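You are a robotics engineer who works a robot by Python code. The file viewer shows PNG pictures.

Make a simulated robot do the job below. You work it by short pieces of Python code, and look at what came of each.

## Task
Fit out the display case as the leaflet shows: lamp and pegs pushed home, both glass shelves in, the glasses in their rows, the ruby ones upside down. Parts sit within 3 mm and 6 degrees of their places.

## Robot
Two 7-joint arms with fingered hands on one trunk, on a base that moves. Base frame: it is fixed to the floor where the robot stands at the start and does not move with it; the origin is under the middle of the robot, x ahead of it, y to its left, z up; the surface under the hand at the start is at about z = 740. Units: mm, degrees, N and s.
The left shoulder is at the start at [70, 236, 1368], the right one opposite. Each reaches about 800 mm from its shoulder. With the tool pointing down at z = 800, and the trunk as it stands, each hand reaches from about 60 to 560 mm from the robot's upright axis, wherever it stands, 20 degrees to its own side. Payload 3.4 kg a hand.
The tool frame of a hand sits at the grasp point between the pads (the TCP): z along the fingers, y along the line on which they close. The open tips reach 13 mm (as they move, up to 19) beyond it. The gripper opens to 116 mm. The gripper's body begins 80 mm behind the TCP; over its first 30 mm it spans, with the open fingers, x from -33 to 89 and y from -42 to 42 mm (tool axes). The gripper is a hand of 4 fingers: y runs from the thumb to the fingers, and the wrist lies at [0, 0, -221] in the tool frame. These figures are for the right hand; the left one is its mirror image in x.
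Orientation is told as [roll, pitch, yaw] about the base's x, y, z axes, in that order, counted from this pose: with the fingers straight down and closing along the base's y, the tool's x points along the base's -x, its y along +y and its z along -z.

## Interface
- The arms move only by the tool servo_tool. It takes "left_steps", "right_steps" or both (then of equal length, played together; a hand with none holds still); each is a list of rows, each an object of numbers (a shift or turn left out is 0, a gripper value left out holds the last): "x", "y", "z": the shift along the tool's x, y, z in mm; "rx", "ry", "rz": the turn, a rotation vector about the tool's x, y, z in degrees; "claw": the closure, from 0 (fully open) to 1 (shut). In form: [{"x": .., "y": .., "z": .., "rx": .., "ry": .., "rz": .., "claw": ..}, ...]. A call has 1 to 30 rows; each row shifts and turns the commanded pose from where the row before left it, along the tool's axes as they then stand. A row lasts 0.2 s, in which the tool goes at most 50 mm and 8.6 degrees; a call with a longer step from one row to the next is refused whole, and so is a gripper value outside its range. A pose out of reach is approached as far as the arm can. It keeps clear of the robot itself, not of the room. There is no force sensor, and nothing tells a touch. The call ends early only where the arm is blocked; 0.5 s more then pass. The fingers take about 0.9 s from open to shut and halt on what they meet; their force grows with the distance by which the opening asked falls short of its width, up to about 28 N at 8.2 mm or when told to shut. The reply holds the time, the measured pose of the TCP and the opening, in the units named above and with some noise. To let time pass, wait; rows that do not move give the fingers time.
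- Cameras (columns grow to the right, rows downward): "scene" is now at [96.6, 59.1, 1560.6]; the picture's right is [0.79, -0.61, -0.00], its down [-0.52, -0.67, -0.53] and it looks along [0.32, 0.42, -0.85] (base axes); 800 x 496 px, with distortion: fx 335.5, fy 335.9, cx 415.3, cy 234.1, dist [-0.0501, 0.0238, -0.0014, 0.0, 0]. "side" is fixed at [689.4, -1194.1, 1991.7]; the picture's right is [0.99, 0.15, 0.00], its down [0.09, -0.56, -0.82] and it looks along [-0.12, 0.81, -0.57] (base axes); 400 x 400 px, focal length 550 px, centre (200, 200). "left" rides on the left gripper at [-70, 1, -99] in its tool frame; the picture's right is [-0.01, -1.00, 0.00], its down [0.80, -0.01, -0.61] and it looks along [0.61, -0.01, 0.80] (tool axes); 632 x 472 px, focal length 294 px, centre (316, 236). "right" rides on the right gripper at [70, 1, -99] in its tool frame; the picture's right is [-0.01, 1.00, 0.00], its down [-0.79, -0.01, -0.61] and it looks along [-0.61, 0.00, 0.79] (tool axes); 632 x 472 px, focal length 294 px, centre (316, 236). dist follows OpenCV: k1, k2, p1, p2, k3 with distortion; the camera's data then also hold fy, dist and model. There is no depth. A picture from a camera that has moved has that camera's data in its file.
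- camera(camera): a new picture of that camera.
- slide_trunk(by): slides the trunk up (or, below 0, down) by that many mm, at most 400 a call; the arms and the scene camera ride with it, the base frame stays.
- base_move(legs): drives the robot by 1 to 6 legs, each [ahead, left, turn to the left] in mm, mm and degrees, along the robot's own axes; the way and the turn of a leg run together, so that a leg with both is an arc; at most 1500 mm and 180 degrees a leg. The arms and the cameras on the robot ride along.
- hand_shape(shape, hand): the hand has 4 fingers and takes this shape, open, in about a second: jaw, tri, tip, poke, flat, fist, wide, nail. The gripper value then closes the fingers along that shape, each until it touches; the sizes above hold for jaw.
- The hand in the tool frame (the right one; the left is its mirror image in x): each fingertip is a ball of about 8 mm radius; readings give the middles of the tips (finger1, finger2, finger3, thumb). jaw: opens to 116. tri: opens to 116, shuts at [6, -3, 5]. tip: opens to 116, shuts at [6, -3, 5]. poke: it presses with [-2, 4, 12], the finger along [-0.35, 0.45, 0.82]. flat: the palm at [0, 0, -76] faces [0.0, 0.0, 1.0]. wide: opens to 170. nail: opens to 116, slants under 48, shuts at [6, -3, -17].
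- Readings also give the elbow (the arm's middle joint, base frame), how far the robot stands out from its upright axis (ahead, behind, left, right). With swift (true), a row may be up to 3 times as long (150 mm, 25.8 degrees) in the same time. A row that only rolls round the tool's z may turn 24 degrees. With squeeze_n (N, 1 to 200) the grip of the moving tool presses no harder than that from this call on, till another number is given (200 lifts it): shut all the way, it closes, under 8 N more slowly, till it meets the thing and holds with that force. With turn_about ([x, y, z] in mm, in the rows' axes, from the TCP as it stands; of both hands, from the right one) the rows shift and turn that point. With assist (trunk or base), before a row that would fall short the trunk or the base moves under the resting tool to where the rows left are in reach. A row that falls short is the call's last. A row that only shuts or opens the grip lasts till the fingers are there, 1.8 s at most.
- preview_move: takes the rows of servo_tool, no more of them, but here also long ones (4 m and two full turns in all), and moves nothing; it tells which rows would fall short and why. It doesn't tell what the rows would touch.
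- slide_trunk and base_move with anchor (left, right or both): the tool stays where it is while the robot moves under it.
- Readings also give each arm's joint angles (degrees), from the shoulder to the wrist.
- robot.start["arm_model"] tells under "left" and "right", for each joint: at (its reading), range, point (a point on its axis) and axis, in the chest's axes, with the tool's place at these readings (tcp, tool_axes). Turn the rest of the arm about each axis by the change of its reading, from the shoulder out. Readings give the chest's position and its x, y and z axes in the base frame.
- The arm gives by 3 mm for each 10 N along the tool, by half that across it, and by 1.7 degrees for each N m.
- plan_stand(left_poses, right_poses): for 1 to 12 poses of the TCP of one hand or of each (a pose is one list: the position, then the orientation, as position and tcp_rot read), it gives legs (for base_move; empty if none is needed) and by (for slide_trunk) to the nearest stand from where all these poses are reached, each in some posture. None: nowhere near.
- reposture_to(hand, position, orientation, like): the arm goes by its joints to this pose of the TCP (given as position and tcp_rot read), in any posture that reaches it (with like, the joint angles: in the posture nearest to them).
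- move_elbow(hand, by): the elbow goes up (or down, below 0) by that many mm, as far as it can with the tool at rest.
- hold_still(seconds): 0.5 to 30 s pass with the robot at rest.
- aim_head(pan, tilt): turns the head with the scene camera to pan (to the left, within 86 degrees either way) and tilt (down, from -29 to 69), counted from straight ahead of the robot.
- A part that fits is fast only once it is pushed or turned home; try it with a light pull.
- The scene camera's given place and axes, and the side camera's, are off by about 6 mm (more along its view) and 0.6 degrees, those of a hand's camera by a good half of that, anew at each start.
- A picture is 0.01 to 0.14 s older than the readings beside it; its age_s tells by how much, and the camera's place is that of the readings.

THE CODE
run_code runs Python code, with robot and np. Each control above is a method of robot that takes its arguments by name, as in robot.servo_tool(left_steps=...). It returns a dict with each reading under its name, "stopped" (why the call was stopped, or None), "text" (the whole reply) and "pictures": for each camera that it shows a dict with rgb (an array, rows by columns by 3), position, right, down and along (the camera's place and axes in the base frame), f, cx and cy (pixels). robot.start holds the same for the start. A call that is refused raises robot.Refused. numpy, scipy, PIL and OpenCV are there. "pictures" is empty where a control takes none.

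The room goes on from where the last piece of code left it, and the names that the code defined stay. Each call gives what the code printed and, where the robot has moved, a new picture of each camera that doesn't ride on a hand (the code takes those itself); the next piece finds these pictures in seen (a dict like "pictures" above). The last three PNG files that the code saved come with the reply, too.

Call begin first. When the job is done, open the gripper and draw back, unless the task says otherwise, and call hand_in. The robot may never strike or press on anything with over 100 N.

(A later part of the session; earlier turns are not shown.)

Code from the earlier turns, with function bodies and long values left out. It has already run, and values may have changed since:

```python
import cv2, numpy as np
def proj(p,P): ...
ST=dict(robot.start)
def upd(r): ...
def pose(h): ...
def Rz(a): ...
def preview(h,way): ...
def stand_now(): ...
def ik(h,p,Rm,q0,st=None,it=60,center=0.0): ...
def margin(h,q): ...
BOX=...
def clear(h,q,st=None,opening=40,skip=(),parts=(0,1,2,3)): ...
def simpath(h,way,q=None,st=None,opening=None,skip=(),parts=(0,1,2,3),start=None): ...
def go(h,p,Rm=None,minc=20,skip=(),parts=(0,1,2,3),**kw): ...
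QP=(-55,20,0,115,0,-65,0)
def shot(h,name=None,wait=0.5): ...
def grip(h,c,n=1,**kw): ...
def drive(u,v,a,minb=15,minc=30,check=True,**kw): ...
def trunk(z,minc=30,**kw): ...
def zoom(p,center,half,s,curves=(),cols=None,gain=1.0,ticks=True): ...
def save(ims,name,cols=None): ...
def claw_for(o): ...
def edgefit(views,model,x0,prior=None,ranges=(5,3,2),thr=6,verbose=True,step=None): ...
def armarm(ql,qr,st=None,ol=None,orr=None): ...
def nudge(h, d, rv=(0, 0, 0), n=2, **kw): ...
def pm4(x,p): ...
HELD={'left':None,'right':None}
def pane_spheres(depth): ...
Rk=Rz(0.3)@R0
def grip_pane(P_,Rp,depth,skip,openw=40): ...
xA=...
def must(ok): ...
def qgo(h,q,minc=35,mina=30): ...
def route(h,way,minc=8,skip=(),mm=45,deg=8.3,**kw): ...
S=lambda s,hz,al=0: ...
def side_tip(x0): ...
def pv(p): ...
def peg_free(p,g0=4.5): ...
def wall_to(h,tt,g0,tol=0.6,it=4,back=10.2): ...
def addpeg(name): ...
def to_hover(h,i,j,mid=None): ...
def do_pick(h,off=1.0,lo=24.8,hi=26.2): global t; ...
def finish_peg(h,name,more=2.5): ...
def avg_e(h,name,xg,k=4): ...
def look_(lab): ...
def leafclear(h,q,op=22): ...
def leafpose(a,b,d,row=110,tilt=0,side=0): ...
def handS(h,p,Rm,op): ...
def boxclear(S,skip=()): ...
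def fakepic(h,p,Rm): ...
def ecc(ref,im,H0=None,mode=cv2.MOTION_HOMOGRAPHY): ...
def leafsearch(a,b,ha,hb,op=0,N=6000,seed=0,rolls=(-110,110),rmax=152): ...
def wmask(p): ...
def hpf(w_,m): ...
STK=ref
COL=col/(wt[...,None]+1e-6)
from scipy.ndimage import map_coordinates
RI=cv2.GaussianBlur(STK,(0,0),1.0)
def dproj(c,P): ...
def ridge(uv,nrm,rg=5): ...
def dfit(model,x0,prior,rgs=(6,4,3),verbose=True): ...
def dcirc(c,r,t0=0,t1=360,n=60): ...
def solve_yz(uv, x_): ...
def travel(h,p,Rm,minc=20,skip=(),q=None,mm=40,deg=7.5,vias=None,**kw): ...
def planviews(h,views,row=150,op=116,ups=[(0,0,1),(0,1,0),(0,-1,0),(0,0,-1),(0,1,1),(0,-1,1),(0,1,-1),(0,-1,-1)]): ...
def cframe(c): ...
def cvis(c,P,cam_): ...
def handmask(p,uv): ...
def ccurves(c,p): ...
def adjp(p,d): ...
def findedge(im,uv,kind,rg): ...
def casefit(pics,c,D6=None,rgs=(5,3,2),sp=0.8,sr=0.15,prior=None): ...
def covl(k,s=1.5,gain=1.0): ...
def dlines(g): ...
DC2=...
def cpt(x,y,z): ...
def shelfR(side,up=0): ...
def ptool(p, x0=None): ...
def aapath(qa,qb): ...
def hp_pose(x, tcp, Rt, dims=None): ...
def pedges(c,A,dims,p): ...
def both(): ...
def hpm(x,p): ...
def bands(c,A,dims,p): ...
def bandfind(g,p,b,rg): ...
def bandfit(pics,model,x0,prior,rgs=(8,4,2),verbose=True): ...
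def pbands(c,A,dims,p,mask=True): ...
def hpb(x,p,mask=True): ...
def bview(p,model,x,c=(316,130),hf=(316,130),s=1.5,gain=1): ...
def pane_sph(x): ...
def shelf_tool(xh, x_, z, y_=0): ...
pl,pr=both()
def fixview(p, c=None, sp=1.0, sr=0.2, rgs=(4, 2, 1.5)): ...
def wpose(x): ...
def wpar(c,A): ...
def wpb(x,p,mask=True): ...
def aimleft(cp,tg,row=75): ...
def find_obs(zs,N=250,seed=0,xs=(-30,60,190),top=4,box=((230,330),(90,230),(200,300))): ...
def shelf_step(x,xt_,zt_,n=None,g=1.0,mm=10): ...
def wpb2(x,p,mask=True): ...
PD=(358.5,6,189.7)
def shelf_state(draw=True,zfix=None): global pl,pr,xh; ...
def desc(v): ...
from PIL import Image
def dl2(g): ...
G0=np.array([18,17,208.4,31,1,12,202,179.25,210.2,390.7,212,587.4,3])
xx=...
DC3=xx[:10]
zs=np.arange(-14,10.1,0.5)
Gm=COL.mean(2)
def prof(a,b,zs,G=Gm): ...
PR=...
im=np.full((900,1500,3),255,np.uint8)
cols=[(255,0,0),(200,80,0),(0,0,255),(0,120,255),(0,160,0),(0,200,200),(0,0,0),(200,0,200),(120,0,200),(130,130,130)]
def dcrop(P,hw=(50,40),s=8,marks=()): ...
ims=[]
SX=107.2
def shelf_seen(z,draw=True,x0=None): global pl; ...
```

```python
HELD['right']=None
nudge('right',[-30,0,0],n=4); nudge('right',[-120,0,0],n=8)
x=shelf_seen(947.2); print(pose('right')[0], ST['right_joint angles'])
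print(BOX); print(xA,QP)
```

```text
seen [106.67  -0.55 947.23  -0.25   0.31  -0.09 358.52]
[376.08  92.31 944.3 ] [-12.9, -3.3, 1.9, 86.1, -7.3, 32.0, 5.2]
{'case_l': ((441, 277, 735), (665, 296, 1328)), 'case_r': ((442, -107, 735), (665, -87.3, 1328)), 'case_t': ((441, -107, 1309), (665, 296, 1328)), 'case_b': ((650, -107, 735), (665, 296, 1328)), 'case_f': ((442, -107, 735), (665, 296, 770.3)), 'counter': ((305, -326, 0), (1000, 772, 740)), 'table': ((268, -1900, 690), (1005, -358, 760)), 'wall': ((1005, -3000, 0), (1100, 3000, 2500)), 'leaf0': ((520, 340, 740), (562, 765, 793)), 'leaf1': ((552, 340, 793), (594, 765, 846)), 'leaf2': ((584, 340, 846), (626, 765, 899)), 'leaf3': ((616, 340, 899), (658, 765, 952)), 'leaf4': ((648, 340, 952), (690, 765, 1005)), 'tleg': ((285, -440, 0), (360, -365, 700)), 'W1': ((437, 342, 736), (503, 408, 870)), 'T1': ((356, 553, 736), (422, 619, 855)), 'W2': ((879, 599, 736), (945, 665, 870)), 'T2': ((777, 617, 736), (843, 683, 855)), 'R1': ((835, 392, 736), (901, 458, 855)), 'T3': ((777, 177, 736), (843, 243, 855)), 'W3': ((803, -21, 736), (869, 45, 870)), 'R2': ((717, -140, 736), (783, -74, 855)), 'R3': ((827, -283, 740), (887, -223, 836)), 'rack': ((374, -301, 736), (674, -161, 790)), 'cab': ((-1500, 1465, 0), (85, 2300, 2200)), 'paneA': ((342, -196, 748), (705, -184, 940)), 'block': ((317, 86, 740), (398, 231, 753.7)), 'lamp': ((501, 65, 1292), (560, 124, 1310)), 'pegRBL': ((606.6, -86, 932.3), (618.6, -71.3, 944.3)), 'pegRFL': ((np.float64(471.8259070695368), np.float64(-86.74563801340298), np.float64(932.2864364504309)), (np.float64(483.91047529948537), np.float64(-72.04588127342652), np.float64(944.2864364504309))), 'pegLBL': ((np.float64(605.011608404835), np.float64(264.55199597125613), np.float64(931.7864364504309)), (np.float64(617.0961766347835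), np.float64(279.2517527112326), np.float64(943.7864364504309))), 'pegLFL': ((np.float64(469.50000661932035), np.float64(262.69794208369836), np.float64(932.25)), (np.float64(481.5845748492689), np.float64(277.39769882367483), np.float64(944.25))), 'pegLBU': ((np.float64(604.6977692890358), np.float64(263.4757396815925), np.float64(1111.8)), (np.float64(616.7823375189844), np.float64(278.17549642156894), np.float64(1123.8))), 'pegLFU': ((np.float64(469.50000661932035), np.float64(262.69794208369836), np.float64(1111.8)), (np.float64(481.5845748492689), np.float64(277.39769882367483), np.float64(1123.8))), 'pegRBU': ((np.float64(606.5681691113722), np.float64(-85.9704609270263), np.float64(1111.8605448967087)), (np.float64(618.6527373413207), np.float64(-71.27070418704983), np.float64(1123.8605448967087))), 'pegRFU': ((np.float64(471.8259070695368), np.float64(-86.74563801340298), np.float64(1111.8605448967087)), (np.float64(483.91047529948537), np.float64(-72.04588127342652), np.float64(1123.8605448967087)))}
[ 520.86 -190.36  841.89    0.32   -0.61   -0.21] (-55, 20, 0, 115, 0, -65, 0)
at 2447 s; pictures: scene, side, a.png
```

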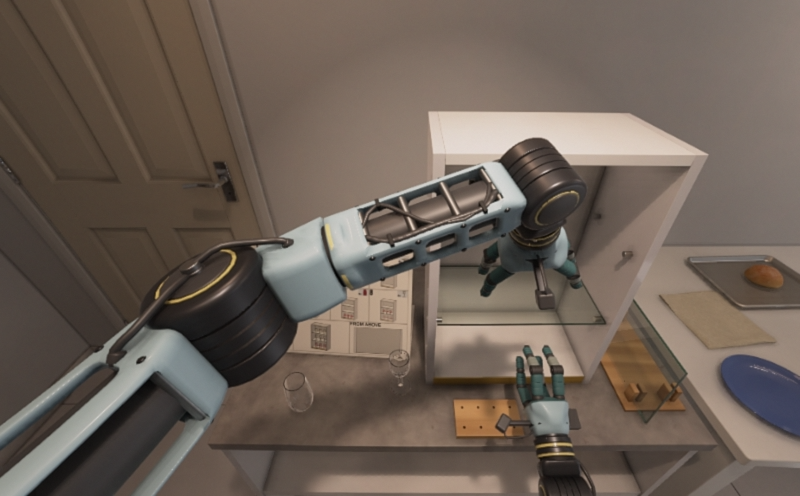

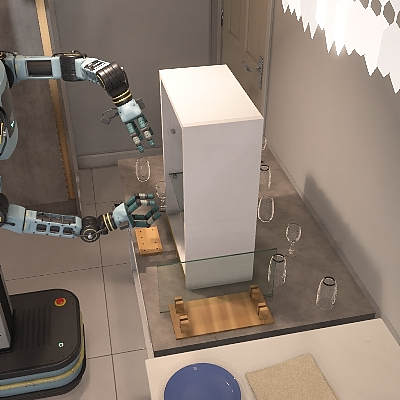

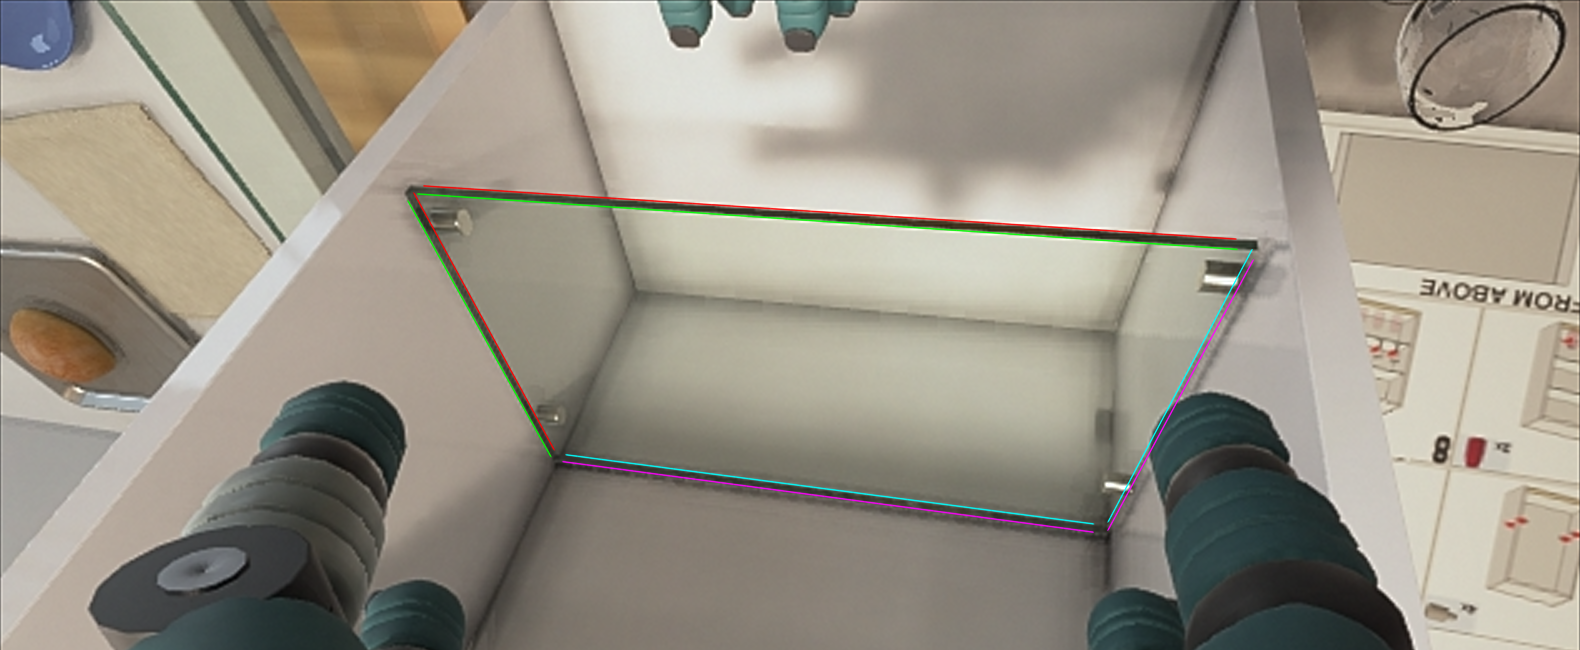

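```python
BOX['shelf1']=((455,-86,944),(647,275,950.5))
SV=[pl]
for d in ([0,0,-70],[0,0,100],[0,-90,0],[0,0,50]):
    p0,R0_=pose('right')
    if go('right',p0+d,R0_,minc=15):
        p=shot('right'); p=fixview(p); SV.append(p); print(p['position'],p['fix'],armarm(np.array(ST['left_joint angles'],float),np.array(ST['right_joint angles'],float)))
def wpb3(x,p,mask=True): return pbands(*wpose(x),(x[6],x[8],x[7]),p,mask)
xx=bandfit(SV,wpb3,np.r_[x[:6],358.5,189.7,6],[4,3,3,.7,.5,.4,6,6,2],rgs=(4,3,2))
save([bview(p,wpb3,xx,(316,236),(316,236),1.5) for p in SV[1:]],'a.png',2)
```

```text
right at [373.08  91.21 873.9 ] err [2.99 1.11 0.4 ] [-0.   0.1  0. ] open 34.2
[274.73 163.46 853.85] (array([ 0.19, -0.15,  0.9 ,  0.27,  0.18, -0.01]), 201, 0.16762106633751733) 229.12244916452488
right at [374.81  94.61 974.5 ] err [-1.6  -3.35 -0.7 ] [ 0.  -0.1 -0. ] open 34.2
[275.94 166.58 953.29] (array([-0.11,  0.35, -0.1 ,  0.09,  0.02, -0.11]), 147, 0.1486666162532696) 135.19006394490356
right at [373.88   3.02 975.8 ] err [ 0.99  1.46 -1.2 ] [0. 0. 0.] open 34.2
[275.41  73.56 954.4 ] (array([ 0.45, -2.04,  0.06,  0.21,  0.06,  0.03]), 159, 0.01023166630219572) 145.3161175990578
right at [ 372.      3.42 1026.  ] err [ 2.05 -0.25  0.  ] [-0.1  0.1  0. ] open 34.2
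[ 273.43   74.96 1004.94] (array([ 0.21, -0.32, -0.2 ,  0.1 ,  0.06, -0.19]), 134, 0.21832762210923884) 99.87839863989097
bandfit [107.25  -1.16 946.5   -0.05   0.21   0.16 360.2  189.55   5.98] n [[41, 41, 41, 15], [10, 12, 26, 0], [15, 0, 13, 0], [9, 0, 0, 0], [10, 8, 0, 0]] med 0.19
at 2456 s; pictures: scene, side, a.png
```

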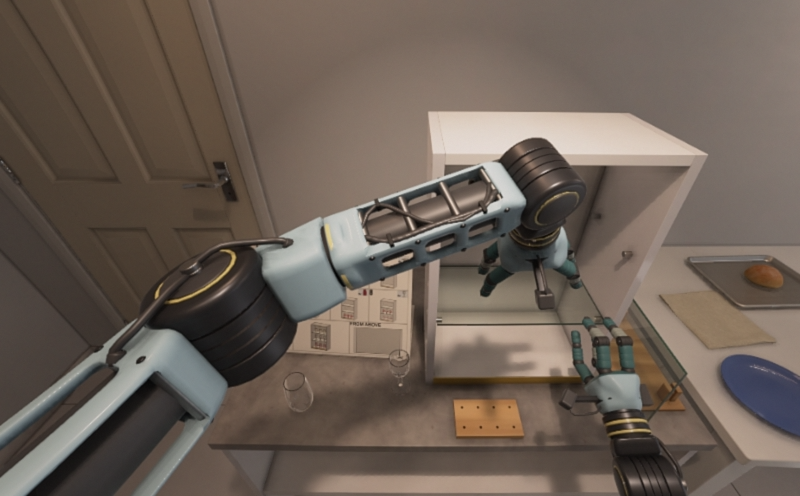

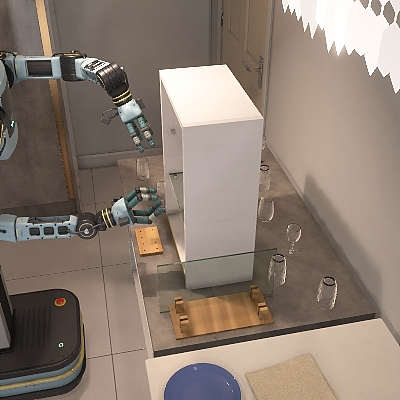

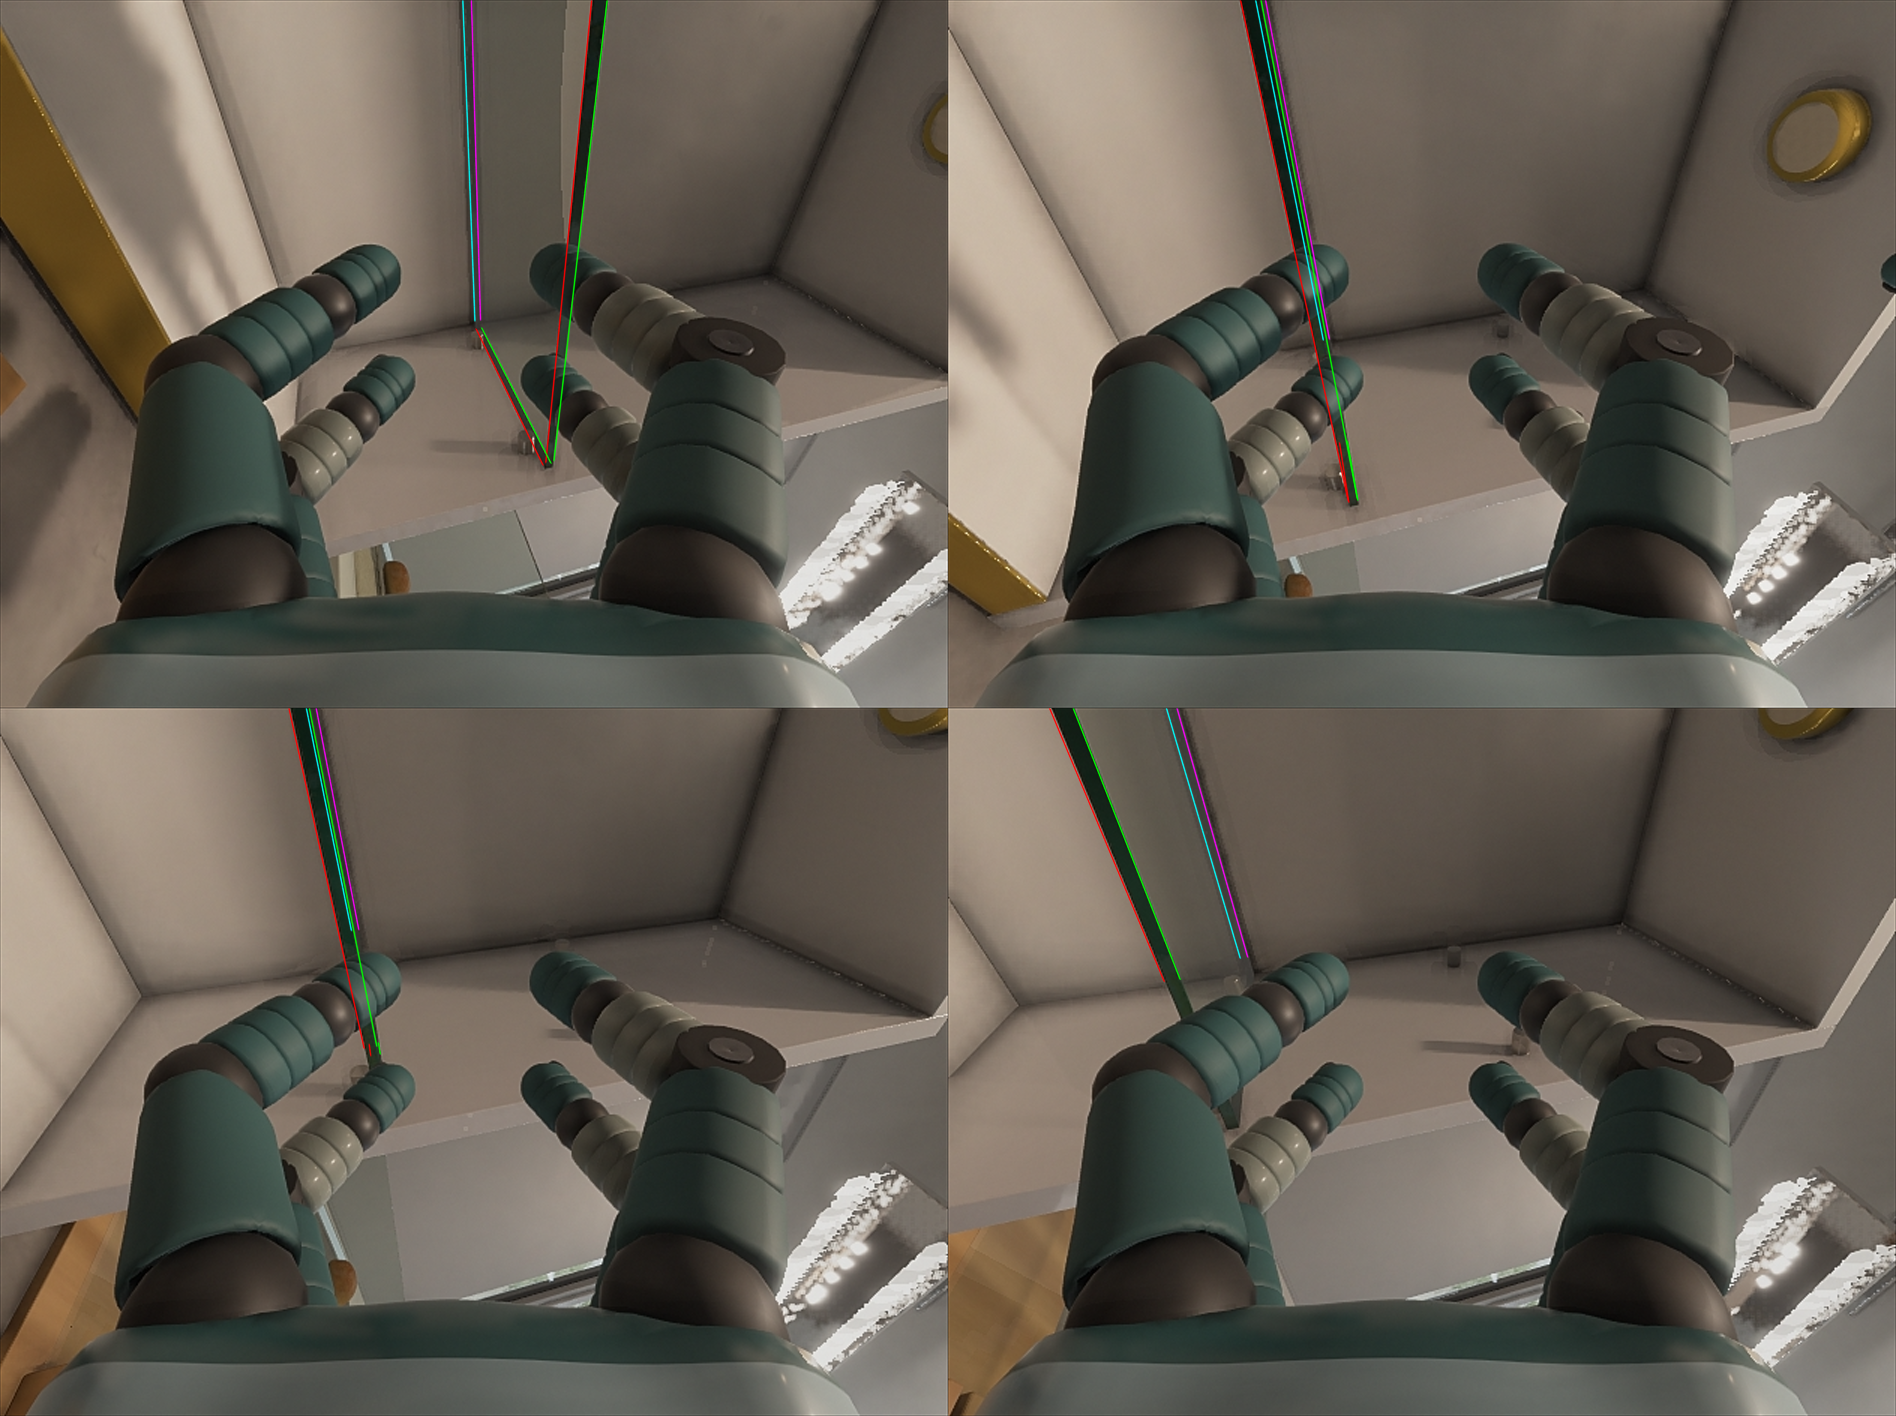

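```python
PD=(359.5,6,189.6); QOBS=np.array(ST['left_joint angles'],float); print(QOBS,stand_now())
print(Rk)
must(drive(-420,300,0))
qm=[25,30,-15,115,0,-82,70]
must(qgo('left',qm)); must(qgo('left',QP)); trunk(1350)
q,ok=ik('right',np.array([494,-190.3,985.]),Rk,np.array([42,19,-11,61,22,-101,-90.]),st=(-40,30,0,1350)); print(q,ok,margin('right',q))
```

```text
[ 91.3 -10.4 -75.3  65.   66.1 -83.6 -19.1] (np.float64(-162.50090286686543), np.float64(316.17301682378525), np.float64(0.10000000000000142), 1278.0)
[[-1.   -0.01  0.  ]
 [-0.01  1.    0.  ]
 [ 0.    0.   -1.  ]]
base [-415.09  298.31    0.3 ]
  q [ 46.  32. -39. 105.  22. -79.  63.] f 0.8
  q [ 33.  44. -29. 115.   8. -81.  84.] f 1
  q [-37.  25.  -6. 115.   2. -69.  17.] f 0.8
  q [-55.  21.  -0. 115.   0. -65.   0.] f 1
chest 1348.7
[  33.5    10.91  -15.86   77.67   18.45 -107.68  -76.86] True 7.318080567847588
at 2467 s; pictures: scene, side
```

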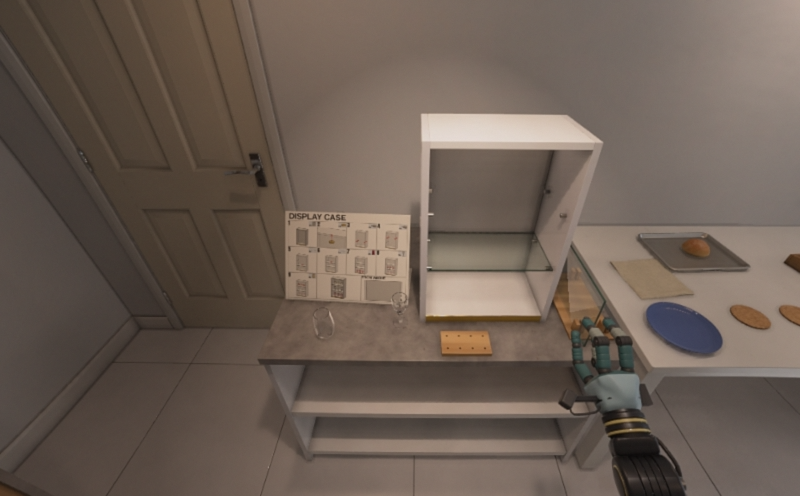

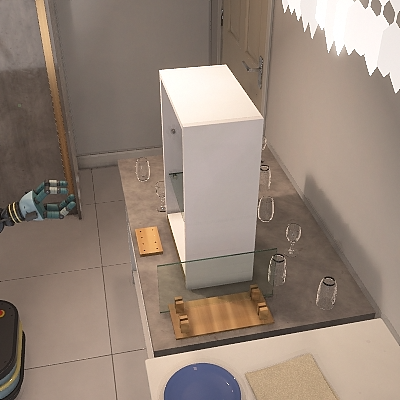

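```python
grip('right',claw_for(28))
for st in((-40,30,0,1350),(-40,10,0,1350),(-60,10,0,1350)):
  for P in([494,-190.3,985.],[524,-190.3,868.],[524,-190.3,945.]):
    q,ok=ik('right',np.array(P),Rk,np.array([42,19,-11,61,22,-101,-90.]),st=st); print(st,P,np.round(q),ok,round(margin('right',q)),clear('right',q,st,28,skip=('paneA',)))
```

```text
(-40, 30, 0, 1350) [494, -190.3, 985.0] [  33.   11.  -16.   78.   18. -108.  -77.] True 7 (24.2, 'case_r', 3)
(-40, 30, 0, 1350) [524, -190.3, 868.0] [ 41.   5. -18.  43.  16. -82. -82.] True 28 (24.1, 'case_r', 3)
(-40, 30, 0, 1350) [524, -190.3, 945.0] [ 39.   8. -17.  61.  17. -97. -80.] True 18 (24.2, 'case_r', 3)
(-40, 10, 0, 1350) [494, -190.3, 985.0] [  34.    9.  -17.   77.   17. -108.  -75.] True 7 (24.2, 'case_r', 3)
(-40, 10, 0, 1350) [524, -190.3, 868.0] [ 41.   3. -19.  42.  15. -81. -80.] True 26 (24.2, 'case_r', 3)
(-40, 10, 0, 1350) [524, -190.3, 945.0] [ 39.   6. -18.  60.  16. -97. -78.] True 18 (24.2, 'case_r', 3)
(-60, 10, 0, 1350) [494, -190.3, 985.0] [  38.    8.  -17.   70.   17. -105.  -76.] True 10 (24.2, 'case_r', 3)
(-60, 10, 0, 1350) [524, -190.3, 868.0] [ 52.   0. -19.  23.  15. -74. -83.] True 21 (24.2, 'case_r', 3)
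(-60, 10, 0, 1350) [524, -190.3, 945.0] [ 45.   5. -18.  50.  16. -93. -79.] True 22 (24.2, 'case_r', 3)
at 2469 s; pictures: scene, side
```

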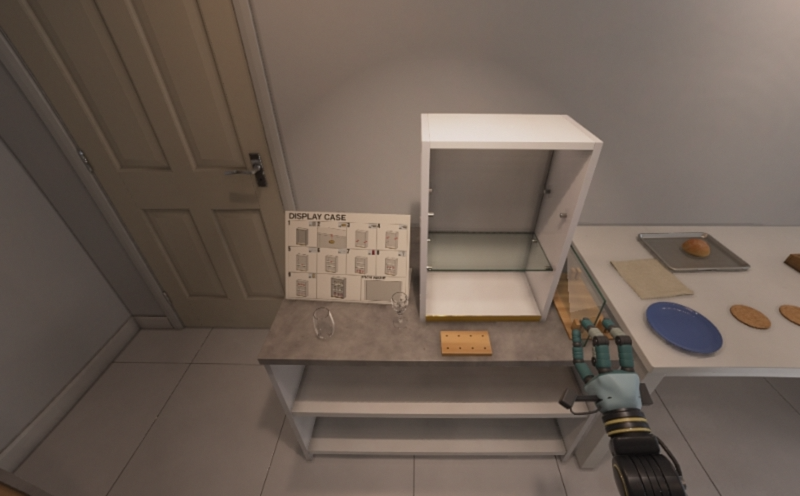

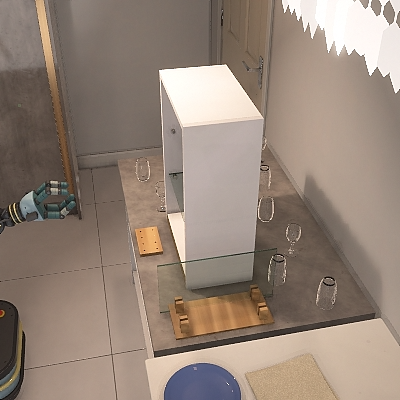

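```python
st=(-45,20,0,1350)
q,ok=ik('right',np.array([494,-245,990.]),Rk,np.array([42,19,-11,61,22,-101,-90.]),st=st); print(q,margin('right',q))
must(drive(-440,20,0)); must(qgo('right',q)); must(drive(-45,20,0,minc=25))
must(go('right',(494,-192,985),Rk,mm=15,minc=15))
p=shot('right'); xa=edgefit([p],pm4,[524,-190.3,937.4,0.33],prior=[3,3,1,1]); print(xa)
save([zoom(p,(316,236),(316,236),2,pm4(xa,p),ticks=False)],'a.png')
```

```text
[  34.3    15.05  -12.96   76.26   20.51 -107.4   -81.35] 7.596838999691343
base [-441.35   31.09    1.2 ]
  q [ 24.  15. -11.  82.  17. -82. -61.] f 0.8
  q [  34.   16.  -14.   77.   22. -107.  -80.] f 1
base [-42.21  12.8   -0.9 ]
right at [ 495.87 -192.46  985.  ] err [-1.87  0.46  0.  ] [0.1 0.1 0.3] open 29.2
edgefit [ 524.   -190.08  937.41    0.27] n 40 med 0.23 inl 1.0
[ 524.   -190.08  937.41    0.27]
Traceback (most recent call last):
  File "code379", line 6, in <module>
    save([zoom(p,(316,236),(316,236),2,pm4(xa,p),ticks=False)],'a.png')
          ~~~~^^^^^^^^^^^^^^^^^^^^^^^^^^^^^^^^^^^^^^^^^^^^^^^
  File "code35", line 13, in zoom
    uv=np.atleast_2d(proj(p,np.array(cu,float)))@M[:,:2].T+M[:,2]; col=(cols[i] if cols else [(255,0,0),(0,255,0),(0,255,255),(255,0,255)][i%4])
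                            ~~~~~~~~^^^^^^^^^^
ValueError: setting an array element with a sequence. The requested array has an inhomogeneous shape after 2 dimensions. The detected shape was (2, 25) + inhomogeneous part.
at 2481 s; pictures: scene, side
```

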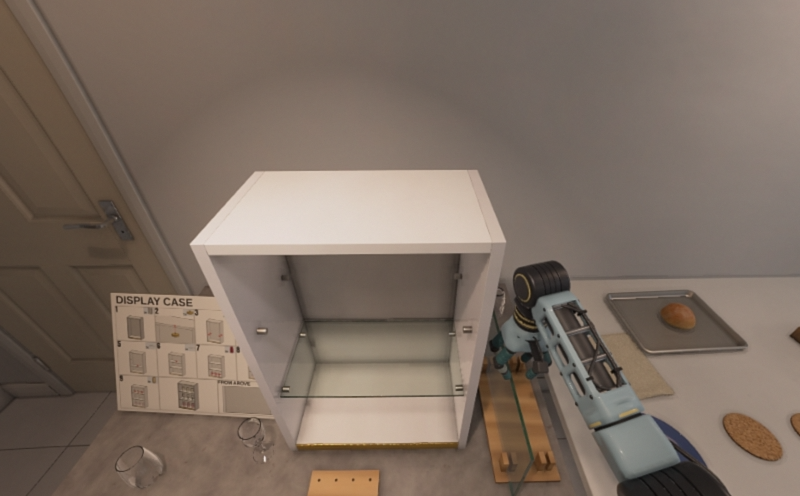

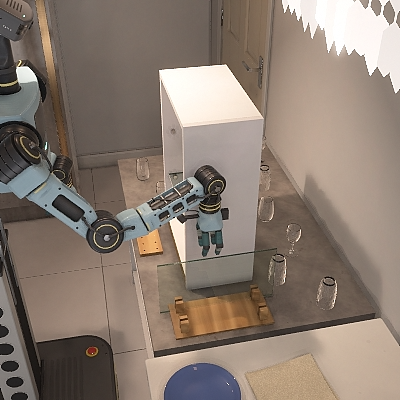

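```python
def pane_out(x):
    A=Rz(x[3]); c=np.array(x[:3]); return [np.array([c+A@[s*PD[0]/2,t*3,0] for s,t in((-1,-1),(1,-1),(1,1),(-1,1))]).repeat(1,0)[k:k+2] for k in range(3)]+[np.array([c+A@[PD[0]/2,t,0] for t in(-25,-8)]),np.array([c+A@[PD[0]/2,t,0] for t in(8,25)])]
e=proj(p,np.array([[524+180,-189,937.4]]))[0]; print(e)
cv_=[np.linspace(a,b,40) for a,b in pane_out(xa)]
save([zoom(p,(316,236),(316,236),1.5,cv_,ticks=False),zoom(p,tuple(e),(47,35),10,cv_[3:])],'a.png',2)
```

```text
[319.25 369.96]
at 2481 s; pictures: a.png
```

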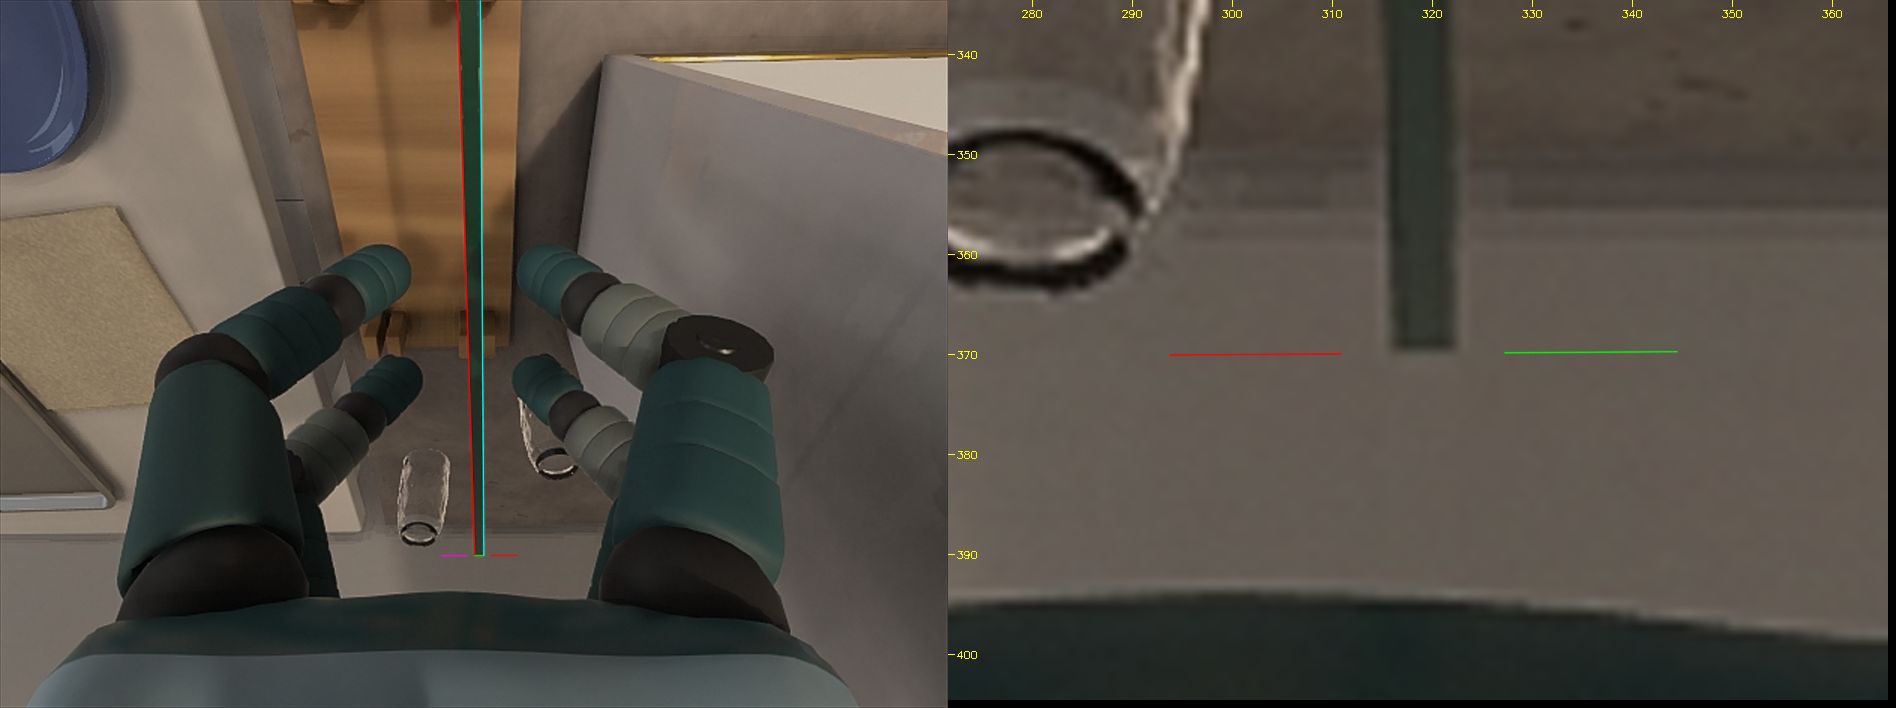

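```python
P_=np.array([523.5,xa[1],xa[2],xa[3]])
ok=grip_pane(P_,Rk,75,('paneA',),openw=28); print(ok)
p=shot('right'); save([zoom(p,(316,236),(316,236),1.5,[],ticks=False)],'a.png')
```

```text
right at [ 520.41 -188.45  967.3 ] err [ 3.09 -1.63  0.11] [ 0.2 -0.2 -0.2] open 29.2
right at [ 526.27 -189.08  868.3 ] err [-2.77 -0.99 -0.89] [-0.4 -0.  -0.2] open 29.2
[ 523.5  -189.48  937.88    0.33] [ 2.04 -0.63  1.05] [ 2.05 -1.23  1.05]
[ 523.5  -190.29  937.49    0.31] [-0.31 -0.15  0.15] [-0.31  0.06  0.16]
8.7 [[18.7, 8.3, 3.1], [-19.0, 8.4, 2.5], [-18.9, -7.5, 2.7], [18.2, -7.4, 2.0]] [ 523.42 -190.67  865.4 ]
True
at 2492 s; pictures: scene, side, a.png
```

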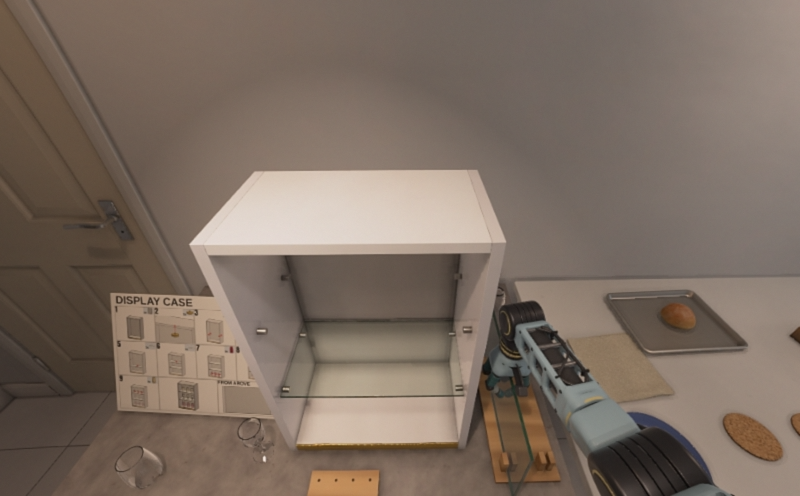

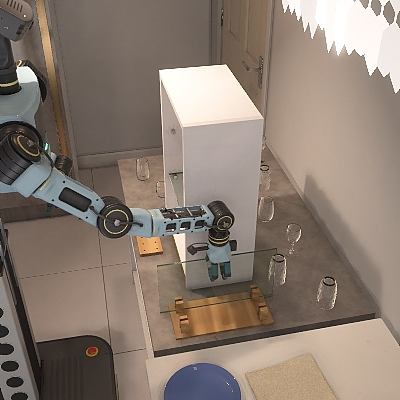

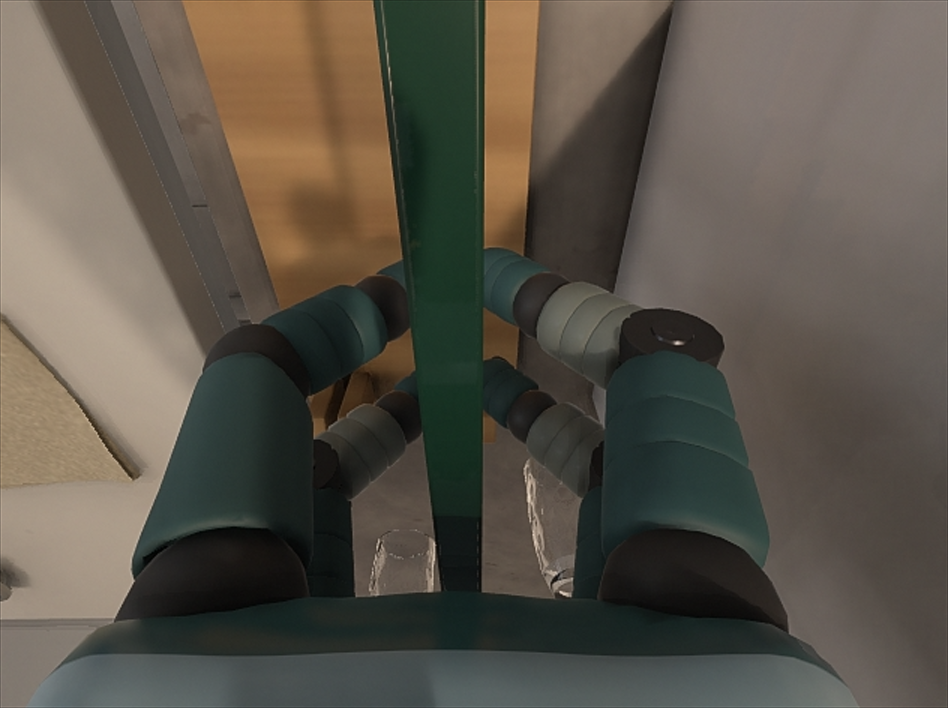

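```python
upd(robot.hold_still(seconds=0.5)); print(ST['right_opening'],ST['right_fingertips'])
nudge('right',[0,0,12],n=4); p1=shot('right'); print(pose('right')[0],ST['right_opening'])
d=np.abs(p1['rgb'].astype(float)-p['rgb'].astype(float)).mean(2)
def bandw(p,r):
    g=p['rgb'][r-2:r+3].astype(float).mean(0); m=(g[:,1]-g[:,0]>12)&(np.abs(np.arange(632)-295)<60); i=np.where(m)[0]; return i.min(),i.max()
print([bandw(k,r) for k in(p,p1) for r in(10,100)])
if abs(bandw(p1,10)[0]-bandw(p,10)[0])<5:
    HELD['right']=pane_spheres(75); BOX.pop('paneA')
    nudge('right',[0,0,62],n=10); p2=shot('right'); print(pose('right')[0],ST['right_opening'],[bandw(p2,r) for r in(10,100)])
    save([zoom(k,(316,236),(316,236),1.2,[],ticks=False) for k in(p1,p2)],'a.png',2)
```

```text
8.7 [[18.7, 8.3, 3.1], [-19.0, 8.4, 2.5], [-18.9, -7.5, 2.7], [18.2, -7.4, 2.0]]
[ 523.55 -190.61  877.5 ] 8.5
[(np.int64(251), np.int64(321)), (np.int64(267), np.int64(321)), (np.int64(247), np.int64(316)), (np.int64(264), np.int64(316))]
[ 521.74 -191.42  941.9 ] 8.6 [(np.int64(241), np.int64(312)), (np.int64(259), np.int64(313))]
at 2498 s; pictures: scene, side, a.png
```

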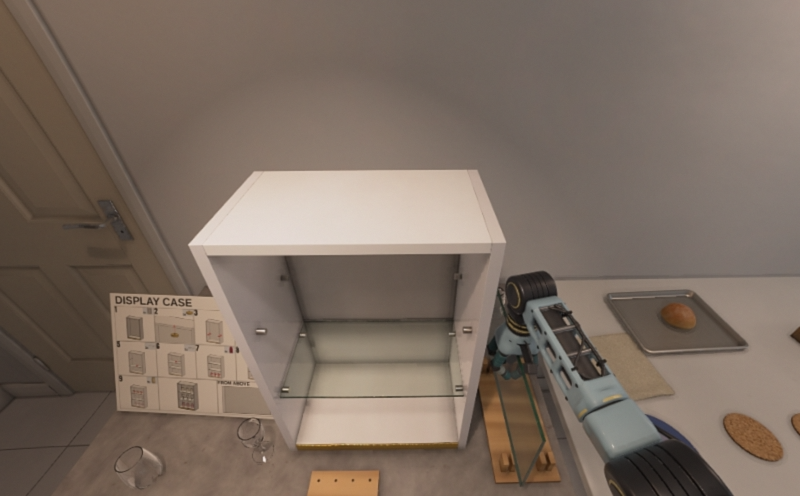

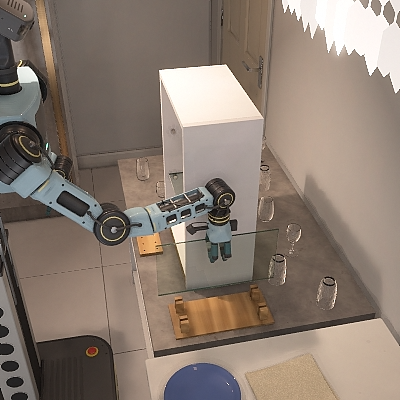

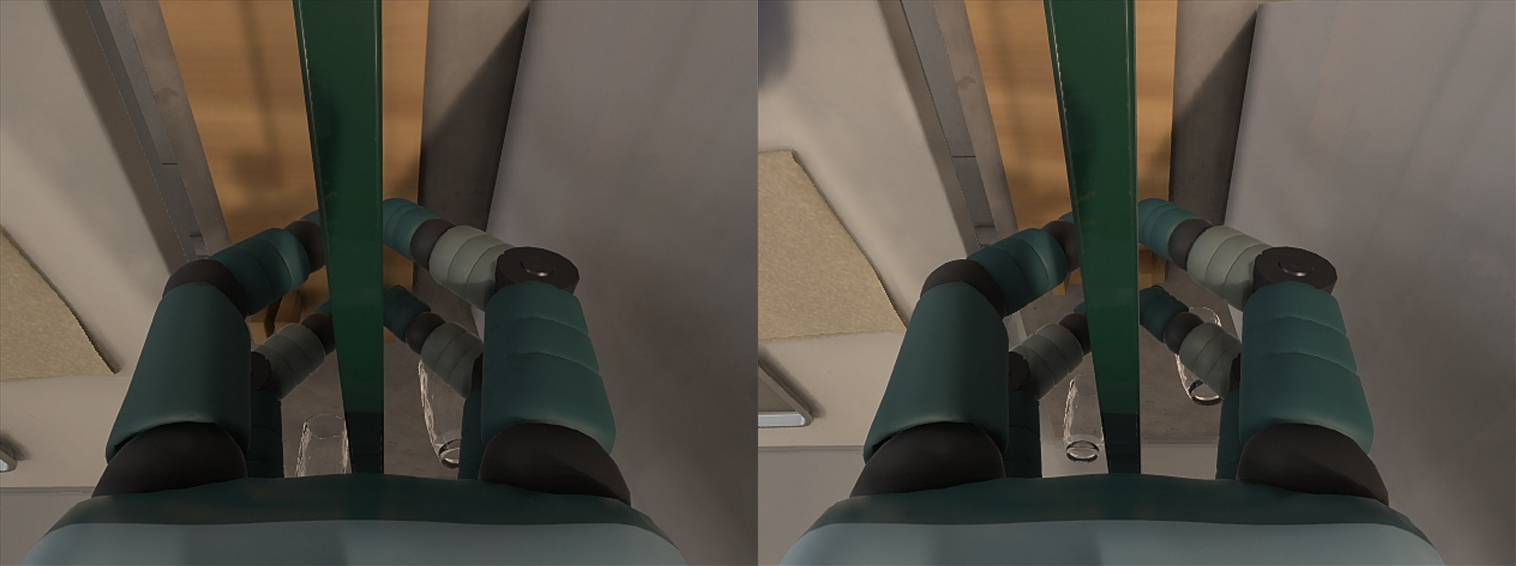

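```python
nudge('right',[0,-25,10],n=5)
s=stand_now(); must(drive(-460,s[1],s[2],minc=20)); must(drive(-460,220,0,minc=20))
p2=shot('right'); print(pose('right')[0],ST['right_joint angles'],[bandw(p2,r) for r in(10,100)])
way=[(np.array([70,20,960.]),Rz(-90)@Rk),(np.array([50,60,1030.]),shelfR(1,-45)),(np.array([70,-10,1050.]),shelfR(1,-30)),(np.array([40,-17,1080.]),shelfR(1,10))]
print(preview('right',way)); print(simpath('right',way))
```

```text
base [-450.82    9.66    0.1 ]
base [-457.7   219.52   -0.5 ]
[104.98  -7.65 950.4 ] [39.4, 10.5, -19.2, 62.9, 20.5, -98.4, -79.2] [(np.int64(236), np.int64(294)), (np.int64(247), np.int64(298))]
every row is in reach
right fingertips at the last pose, as now bent (base frame): [[38.0, 16.0, 1089.0], [51.0, -19.0, 1090.0], [54.0, -18.0, 1074.0], [41.0, 16.0, 1074.0]]
(True, (90.4, 'counter', 3), array([-25.07,  -1.96,   0.94, 111.35, -11.45,  13.86,  10.12]), 9.238063184895722)
at 2506 s; pictures: scene, side
```

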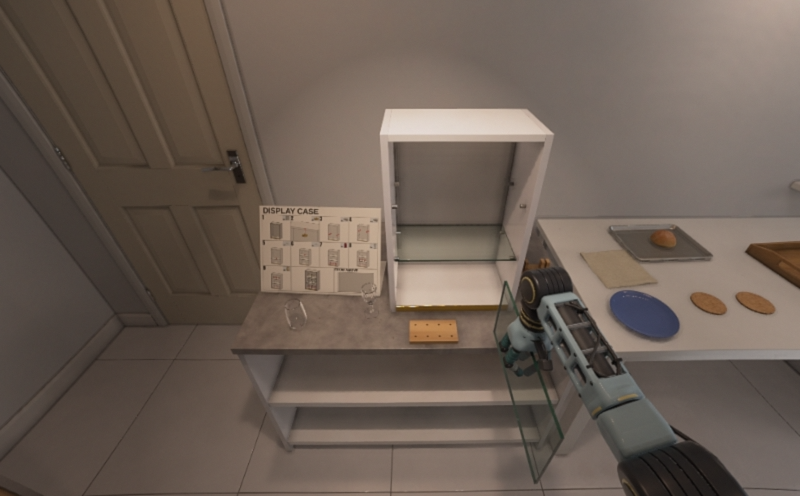

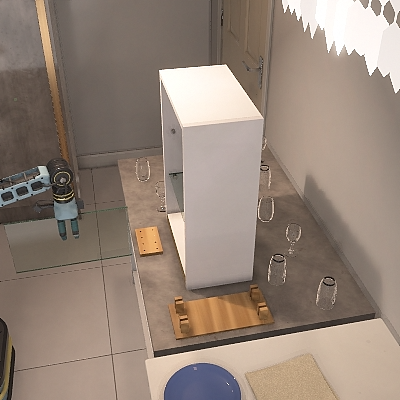

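```python
p2['tcpR']=(p2['tcp'],p2['R'])
xh2=bandfit([p2],hpb,np.array([0.5,0.3,-71,-2,0,0.]),[.01,1,3,4,2,1],rgs=(6,4,2)); print(xh2)
save([bview(p2,hpb,xh2,(316,236),(316,236),1.5)],'a.png')
```

```text
bandfit [  0.5   -0.28 -70.73  -0.07  -0.75  -0.01] n [[8, 13, 18, 0]] med 0.21
[  0.5   -0.28 -70.73  -0.07  -0.75  -0.01]
at 2506 s; pictures: a.png
```

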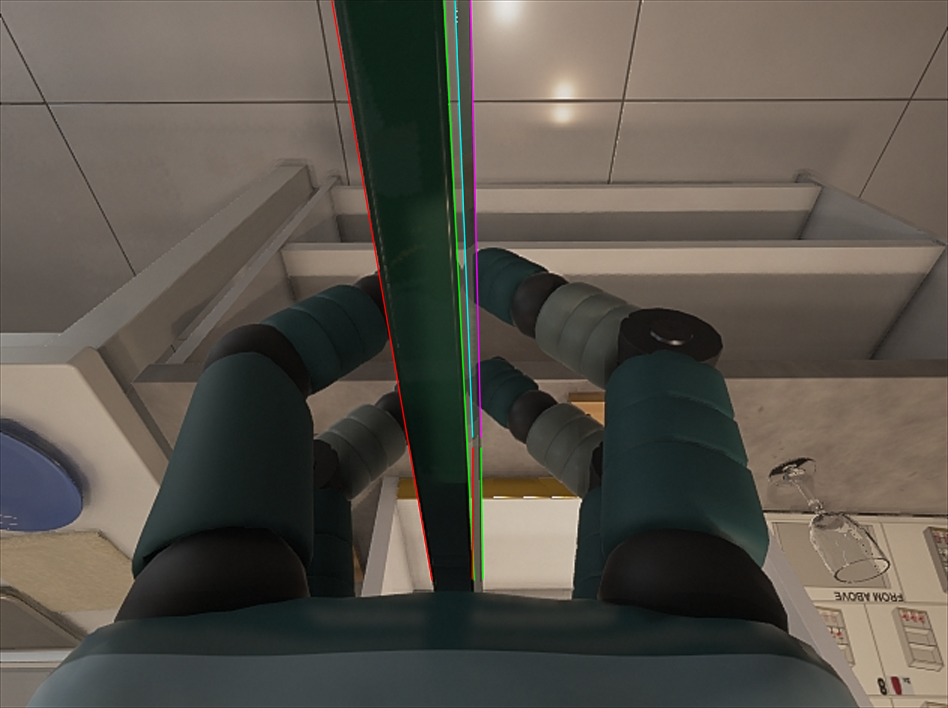

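```python
def inhand(x0,prior=[.01,1,3,4,2,1],rgs=(6,4,2)):
    p=shot('right'); p['tcpR']=(p['tcp'],p['R']); x_=bandfit([p],hpb,np.array(x0,float),prior,rgs=rgs); return x_,p
for w in way:
    must(route('right',[w],mm=18,deg=4.5)); print(pose('right')[0],np.round(ST['right_joint angles']),ST['right_opening'])
upd(robot.hold_still(seconds=3))
xh,p=inhand([0.5,-0.4,-68,13,-1,-0.5]); save([bview(p,hpb,xh,(316,236),(316,236),1.5)],'a.png')
```

```text
[ 69.96  19.21 961.3 ] [  29.   -3.   -4.   77.   -1. -106.    4.] 8.1
[  49.52   59.87 1029.  ] [ -5.  -2. -14. 121. -12. -73.  11.] 8.2
[  70.7   -10.51 1049.1 ] [-11.   7.  -5. 123.  -2. -52.   9.] 7.8
[  38.09  -15.19 1080.9 ] [-26.  -2.   1. 112. -11.  14.   9.] 8.4
bandfit [  0.5   -0.02 -68.48  11.72  -1.06  -0.52] n [[6, 12, 22, 0]] med 0.03
at 2523 s; pictures: scene, side, a.png
```

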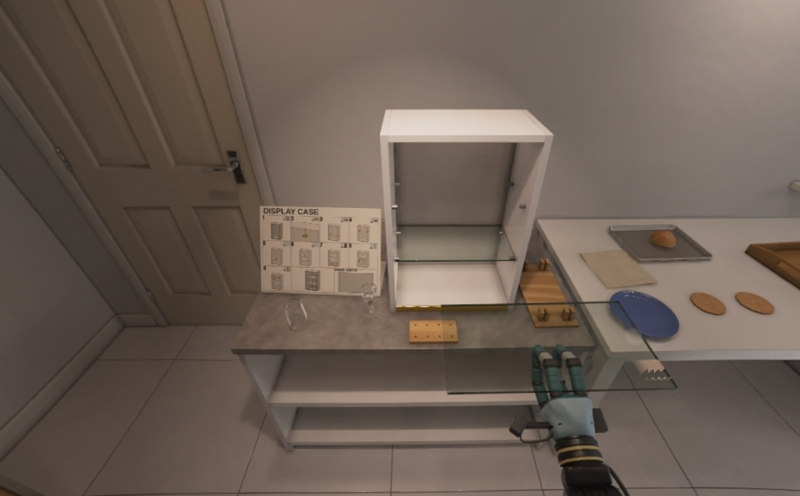

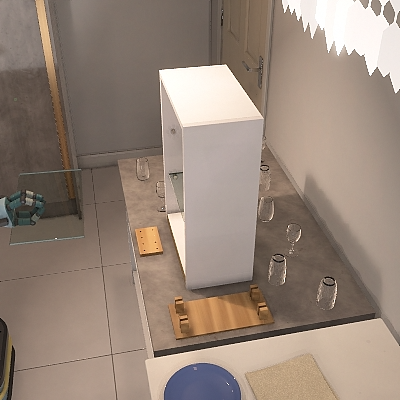

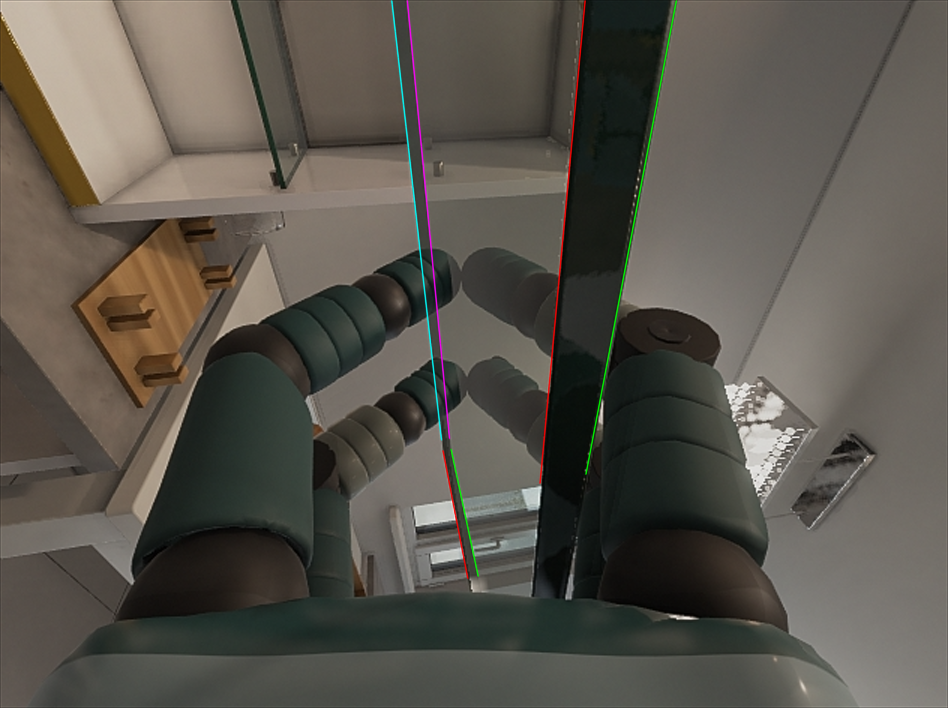

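```python
HELD['right']=pane_sph(xh); ZS1=946.8; ZS2=1127.2
must(drive(-420,315,0)); trunk(1456)
s=stand_now(); pt,Rt=shelf_tool(np.r_[xh[:3],14,xh[4:]],-130,ZS2+16); off=np.array([s[0]+162,s[1]-316,0]); print(s,pt,off)
must(route('right',[(pt+off,Rt)],mm=15,deg=3))
must(qgo('left',qm)); must(qgo('left',QOBS))
xh,p=inhand(xh); HELD['right']=pane_sph(xh); print(ST['right_joint angles'],pose('right')[0])
```

```text
base [-420.91  312.52    0.3 ]
chest 1433.6
(np.float64(-421.0366441336648), np.float64(312.4581160678366), np.float64(0.3000000000000007), 1433.6) [ 287.55   92.88 1142.74] [-259.04   -3.54    0.  ]
  q [  9.  27. -11. 115.  -1. -79.  55.] f 0.8
  q [ 36.  50. -33. 116.  12. -80.  89.] f 1
  q [ 89. -10. -74.  67.  63. -85. -19.] f 1
bandfit [  0.5   -0.01 -68.49  12.67  -0.88  -0.62] n [[5, 9, 22, 0]] med 0.05
[-33.3, -4.5, 1.1, 109.6, -9.8, 28.0, 7.5] [  28.86   87.35 1142.8 ]
at 2536 s; pictures: scene, side
```

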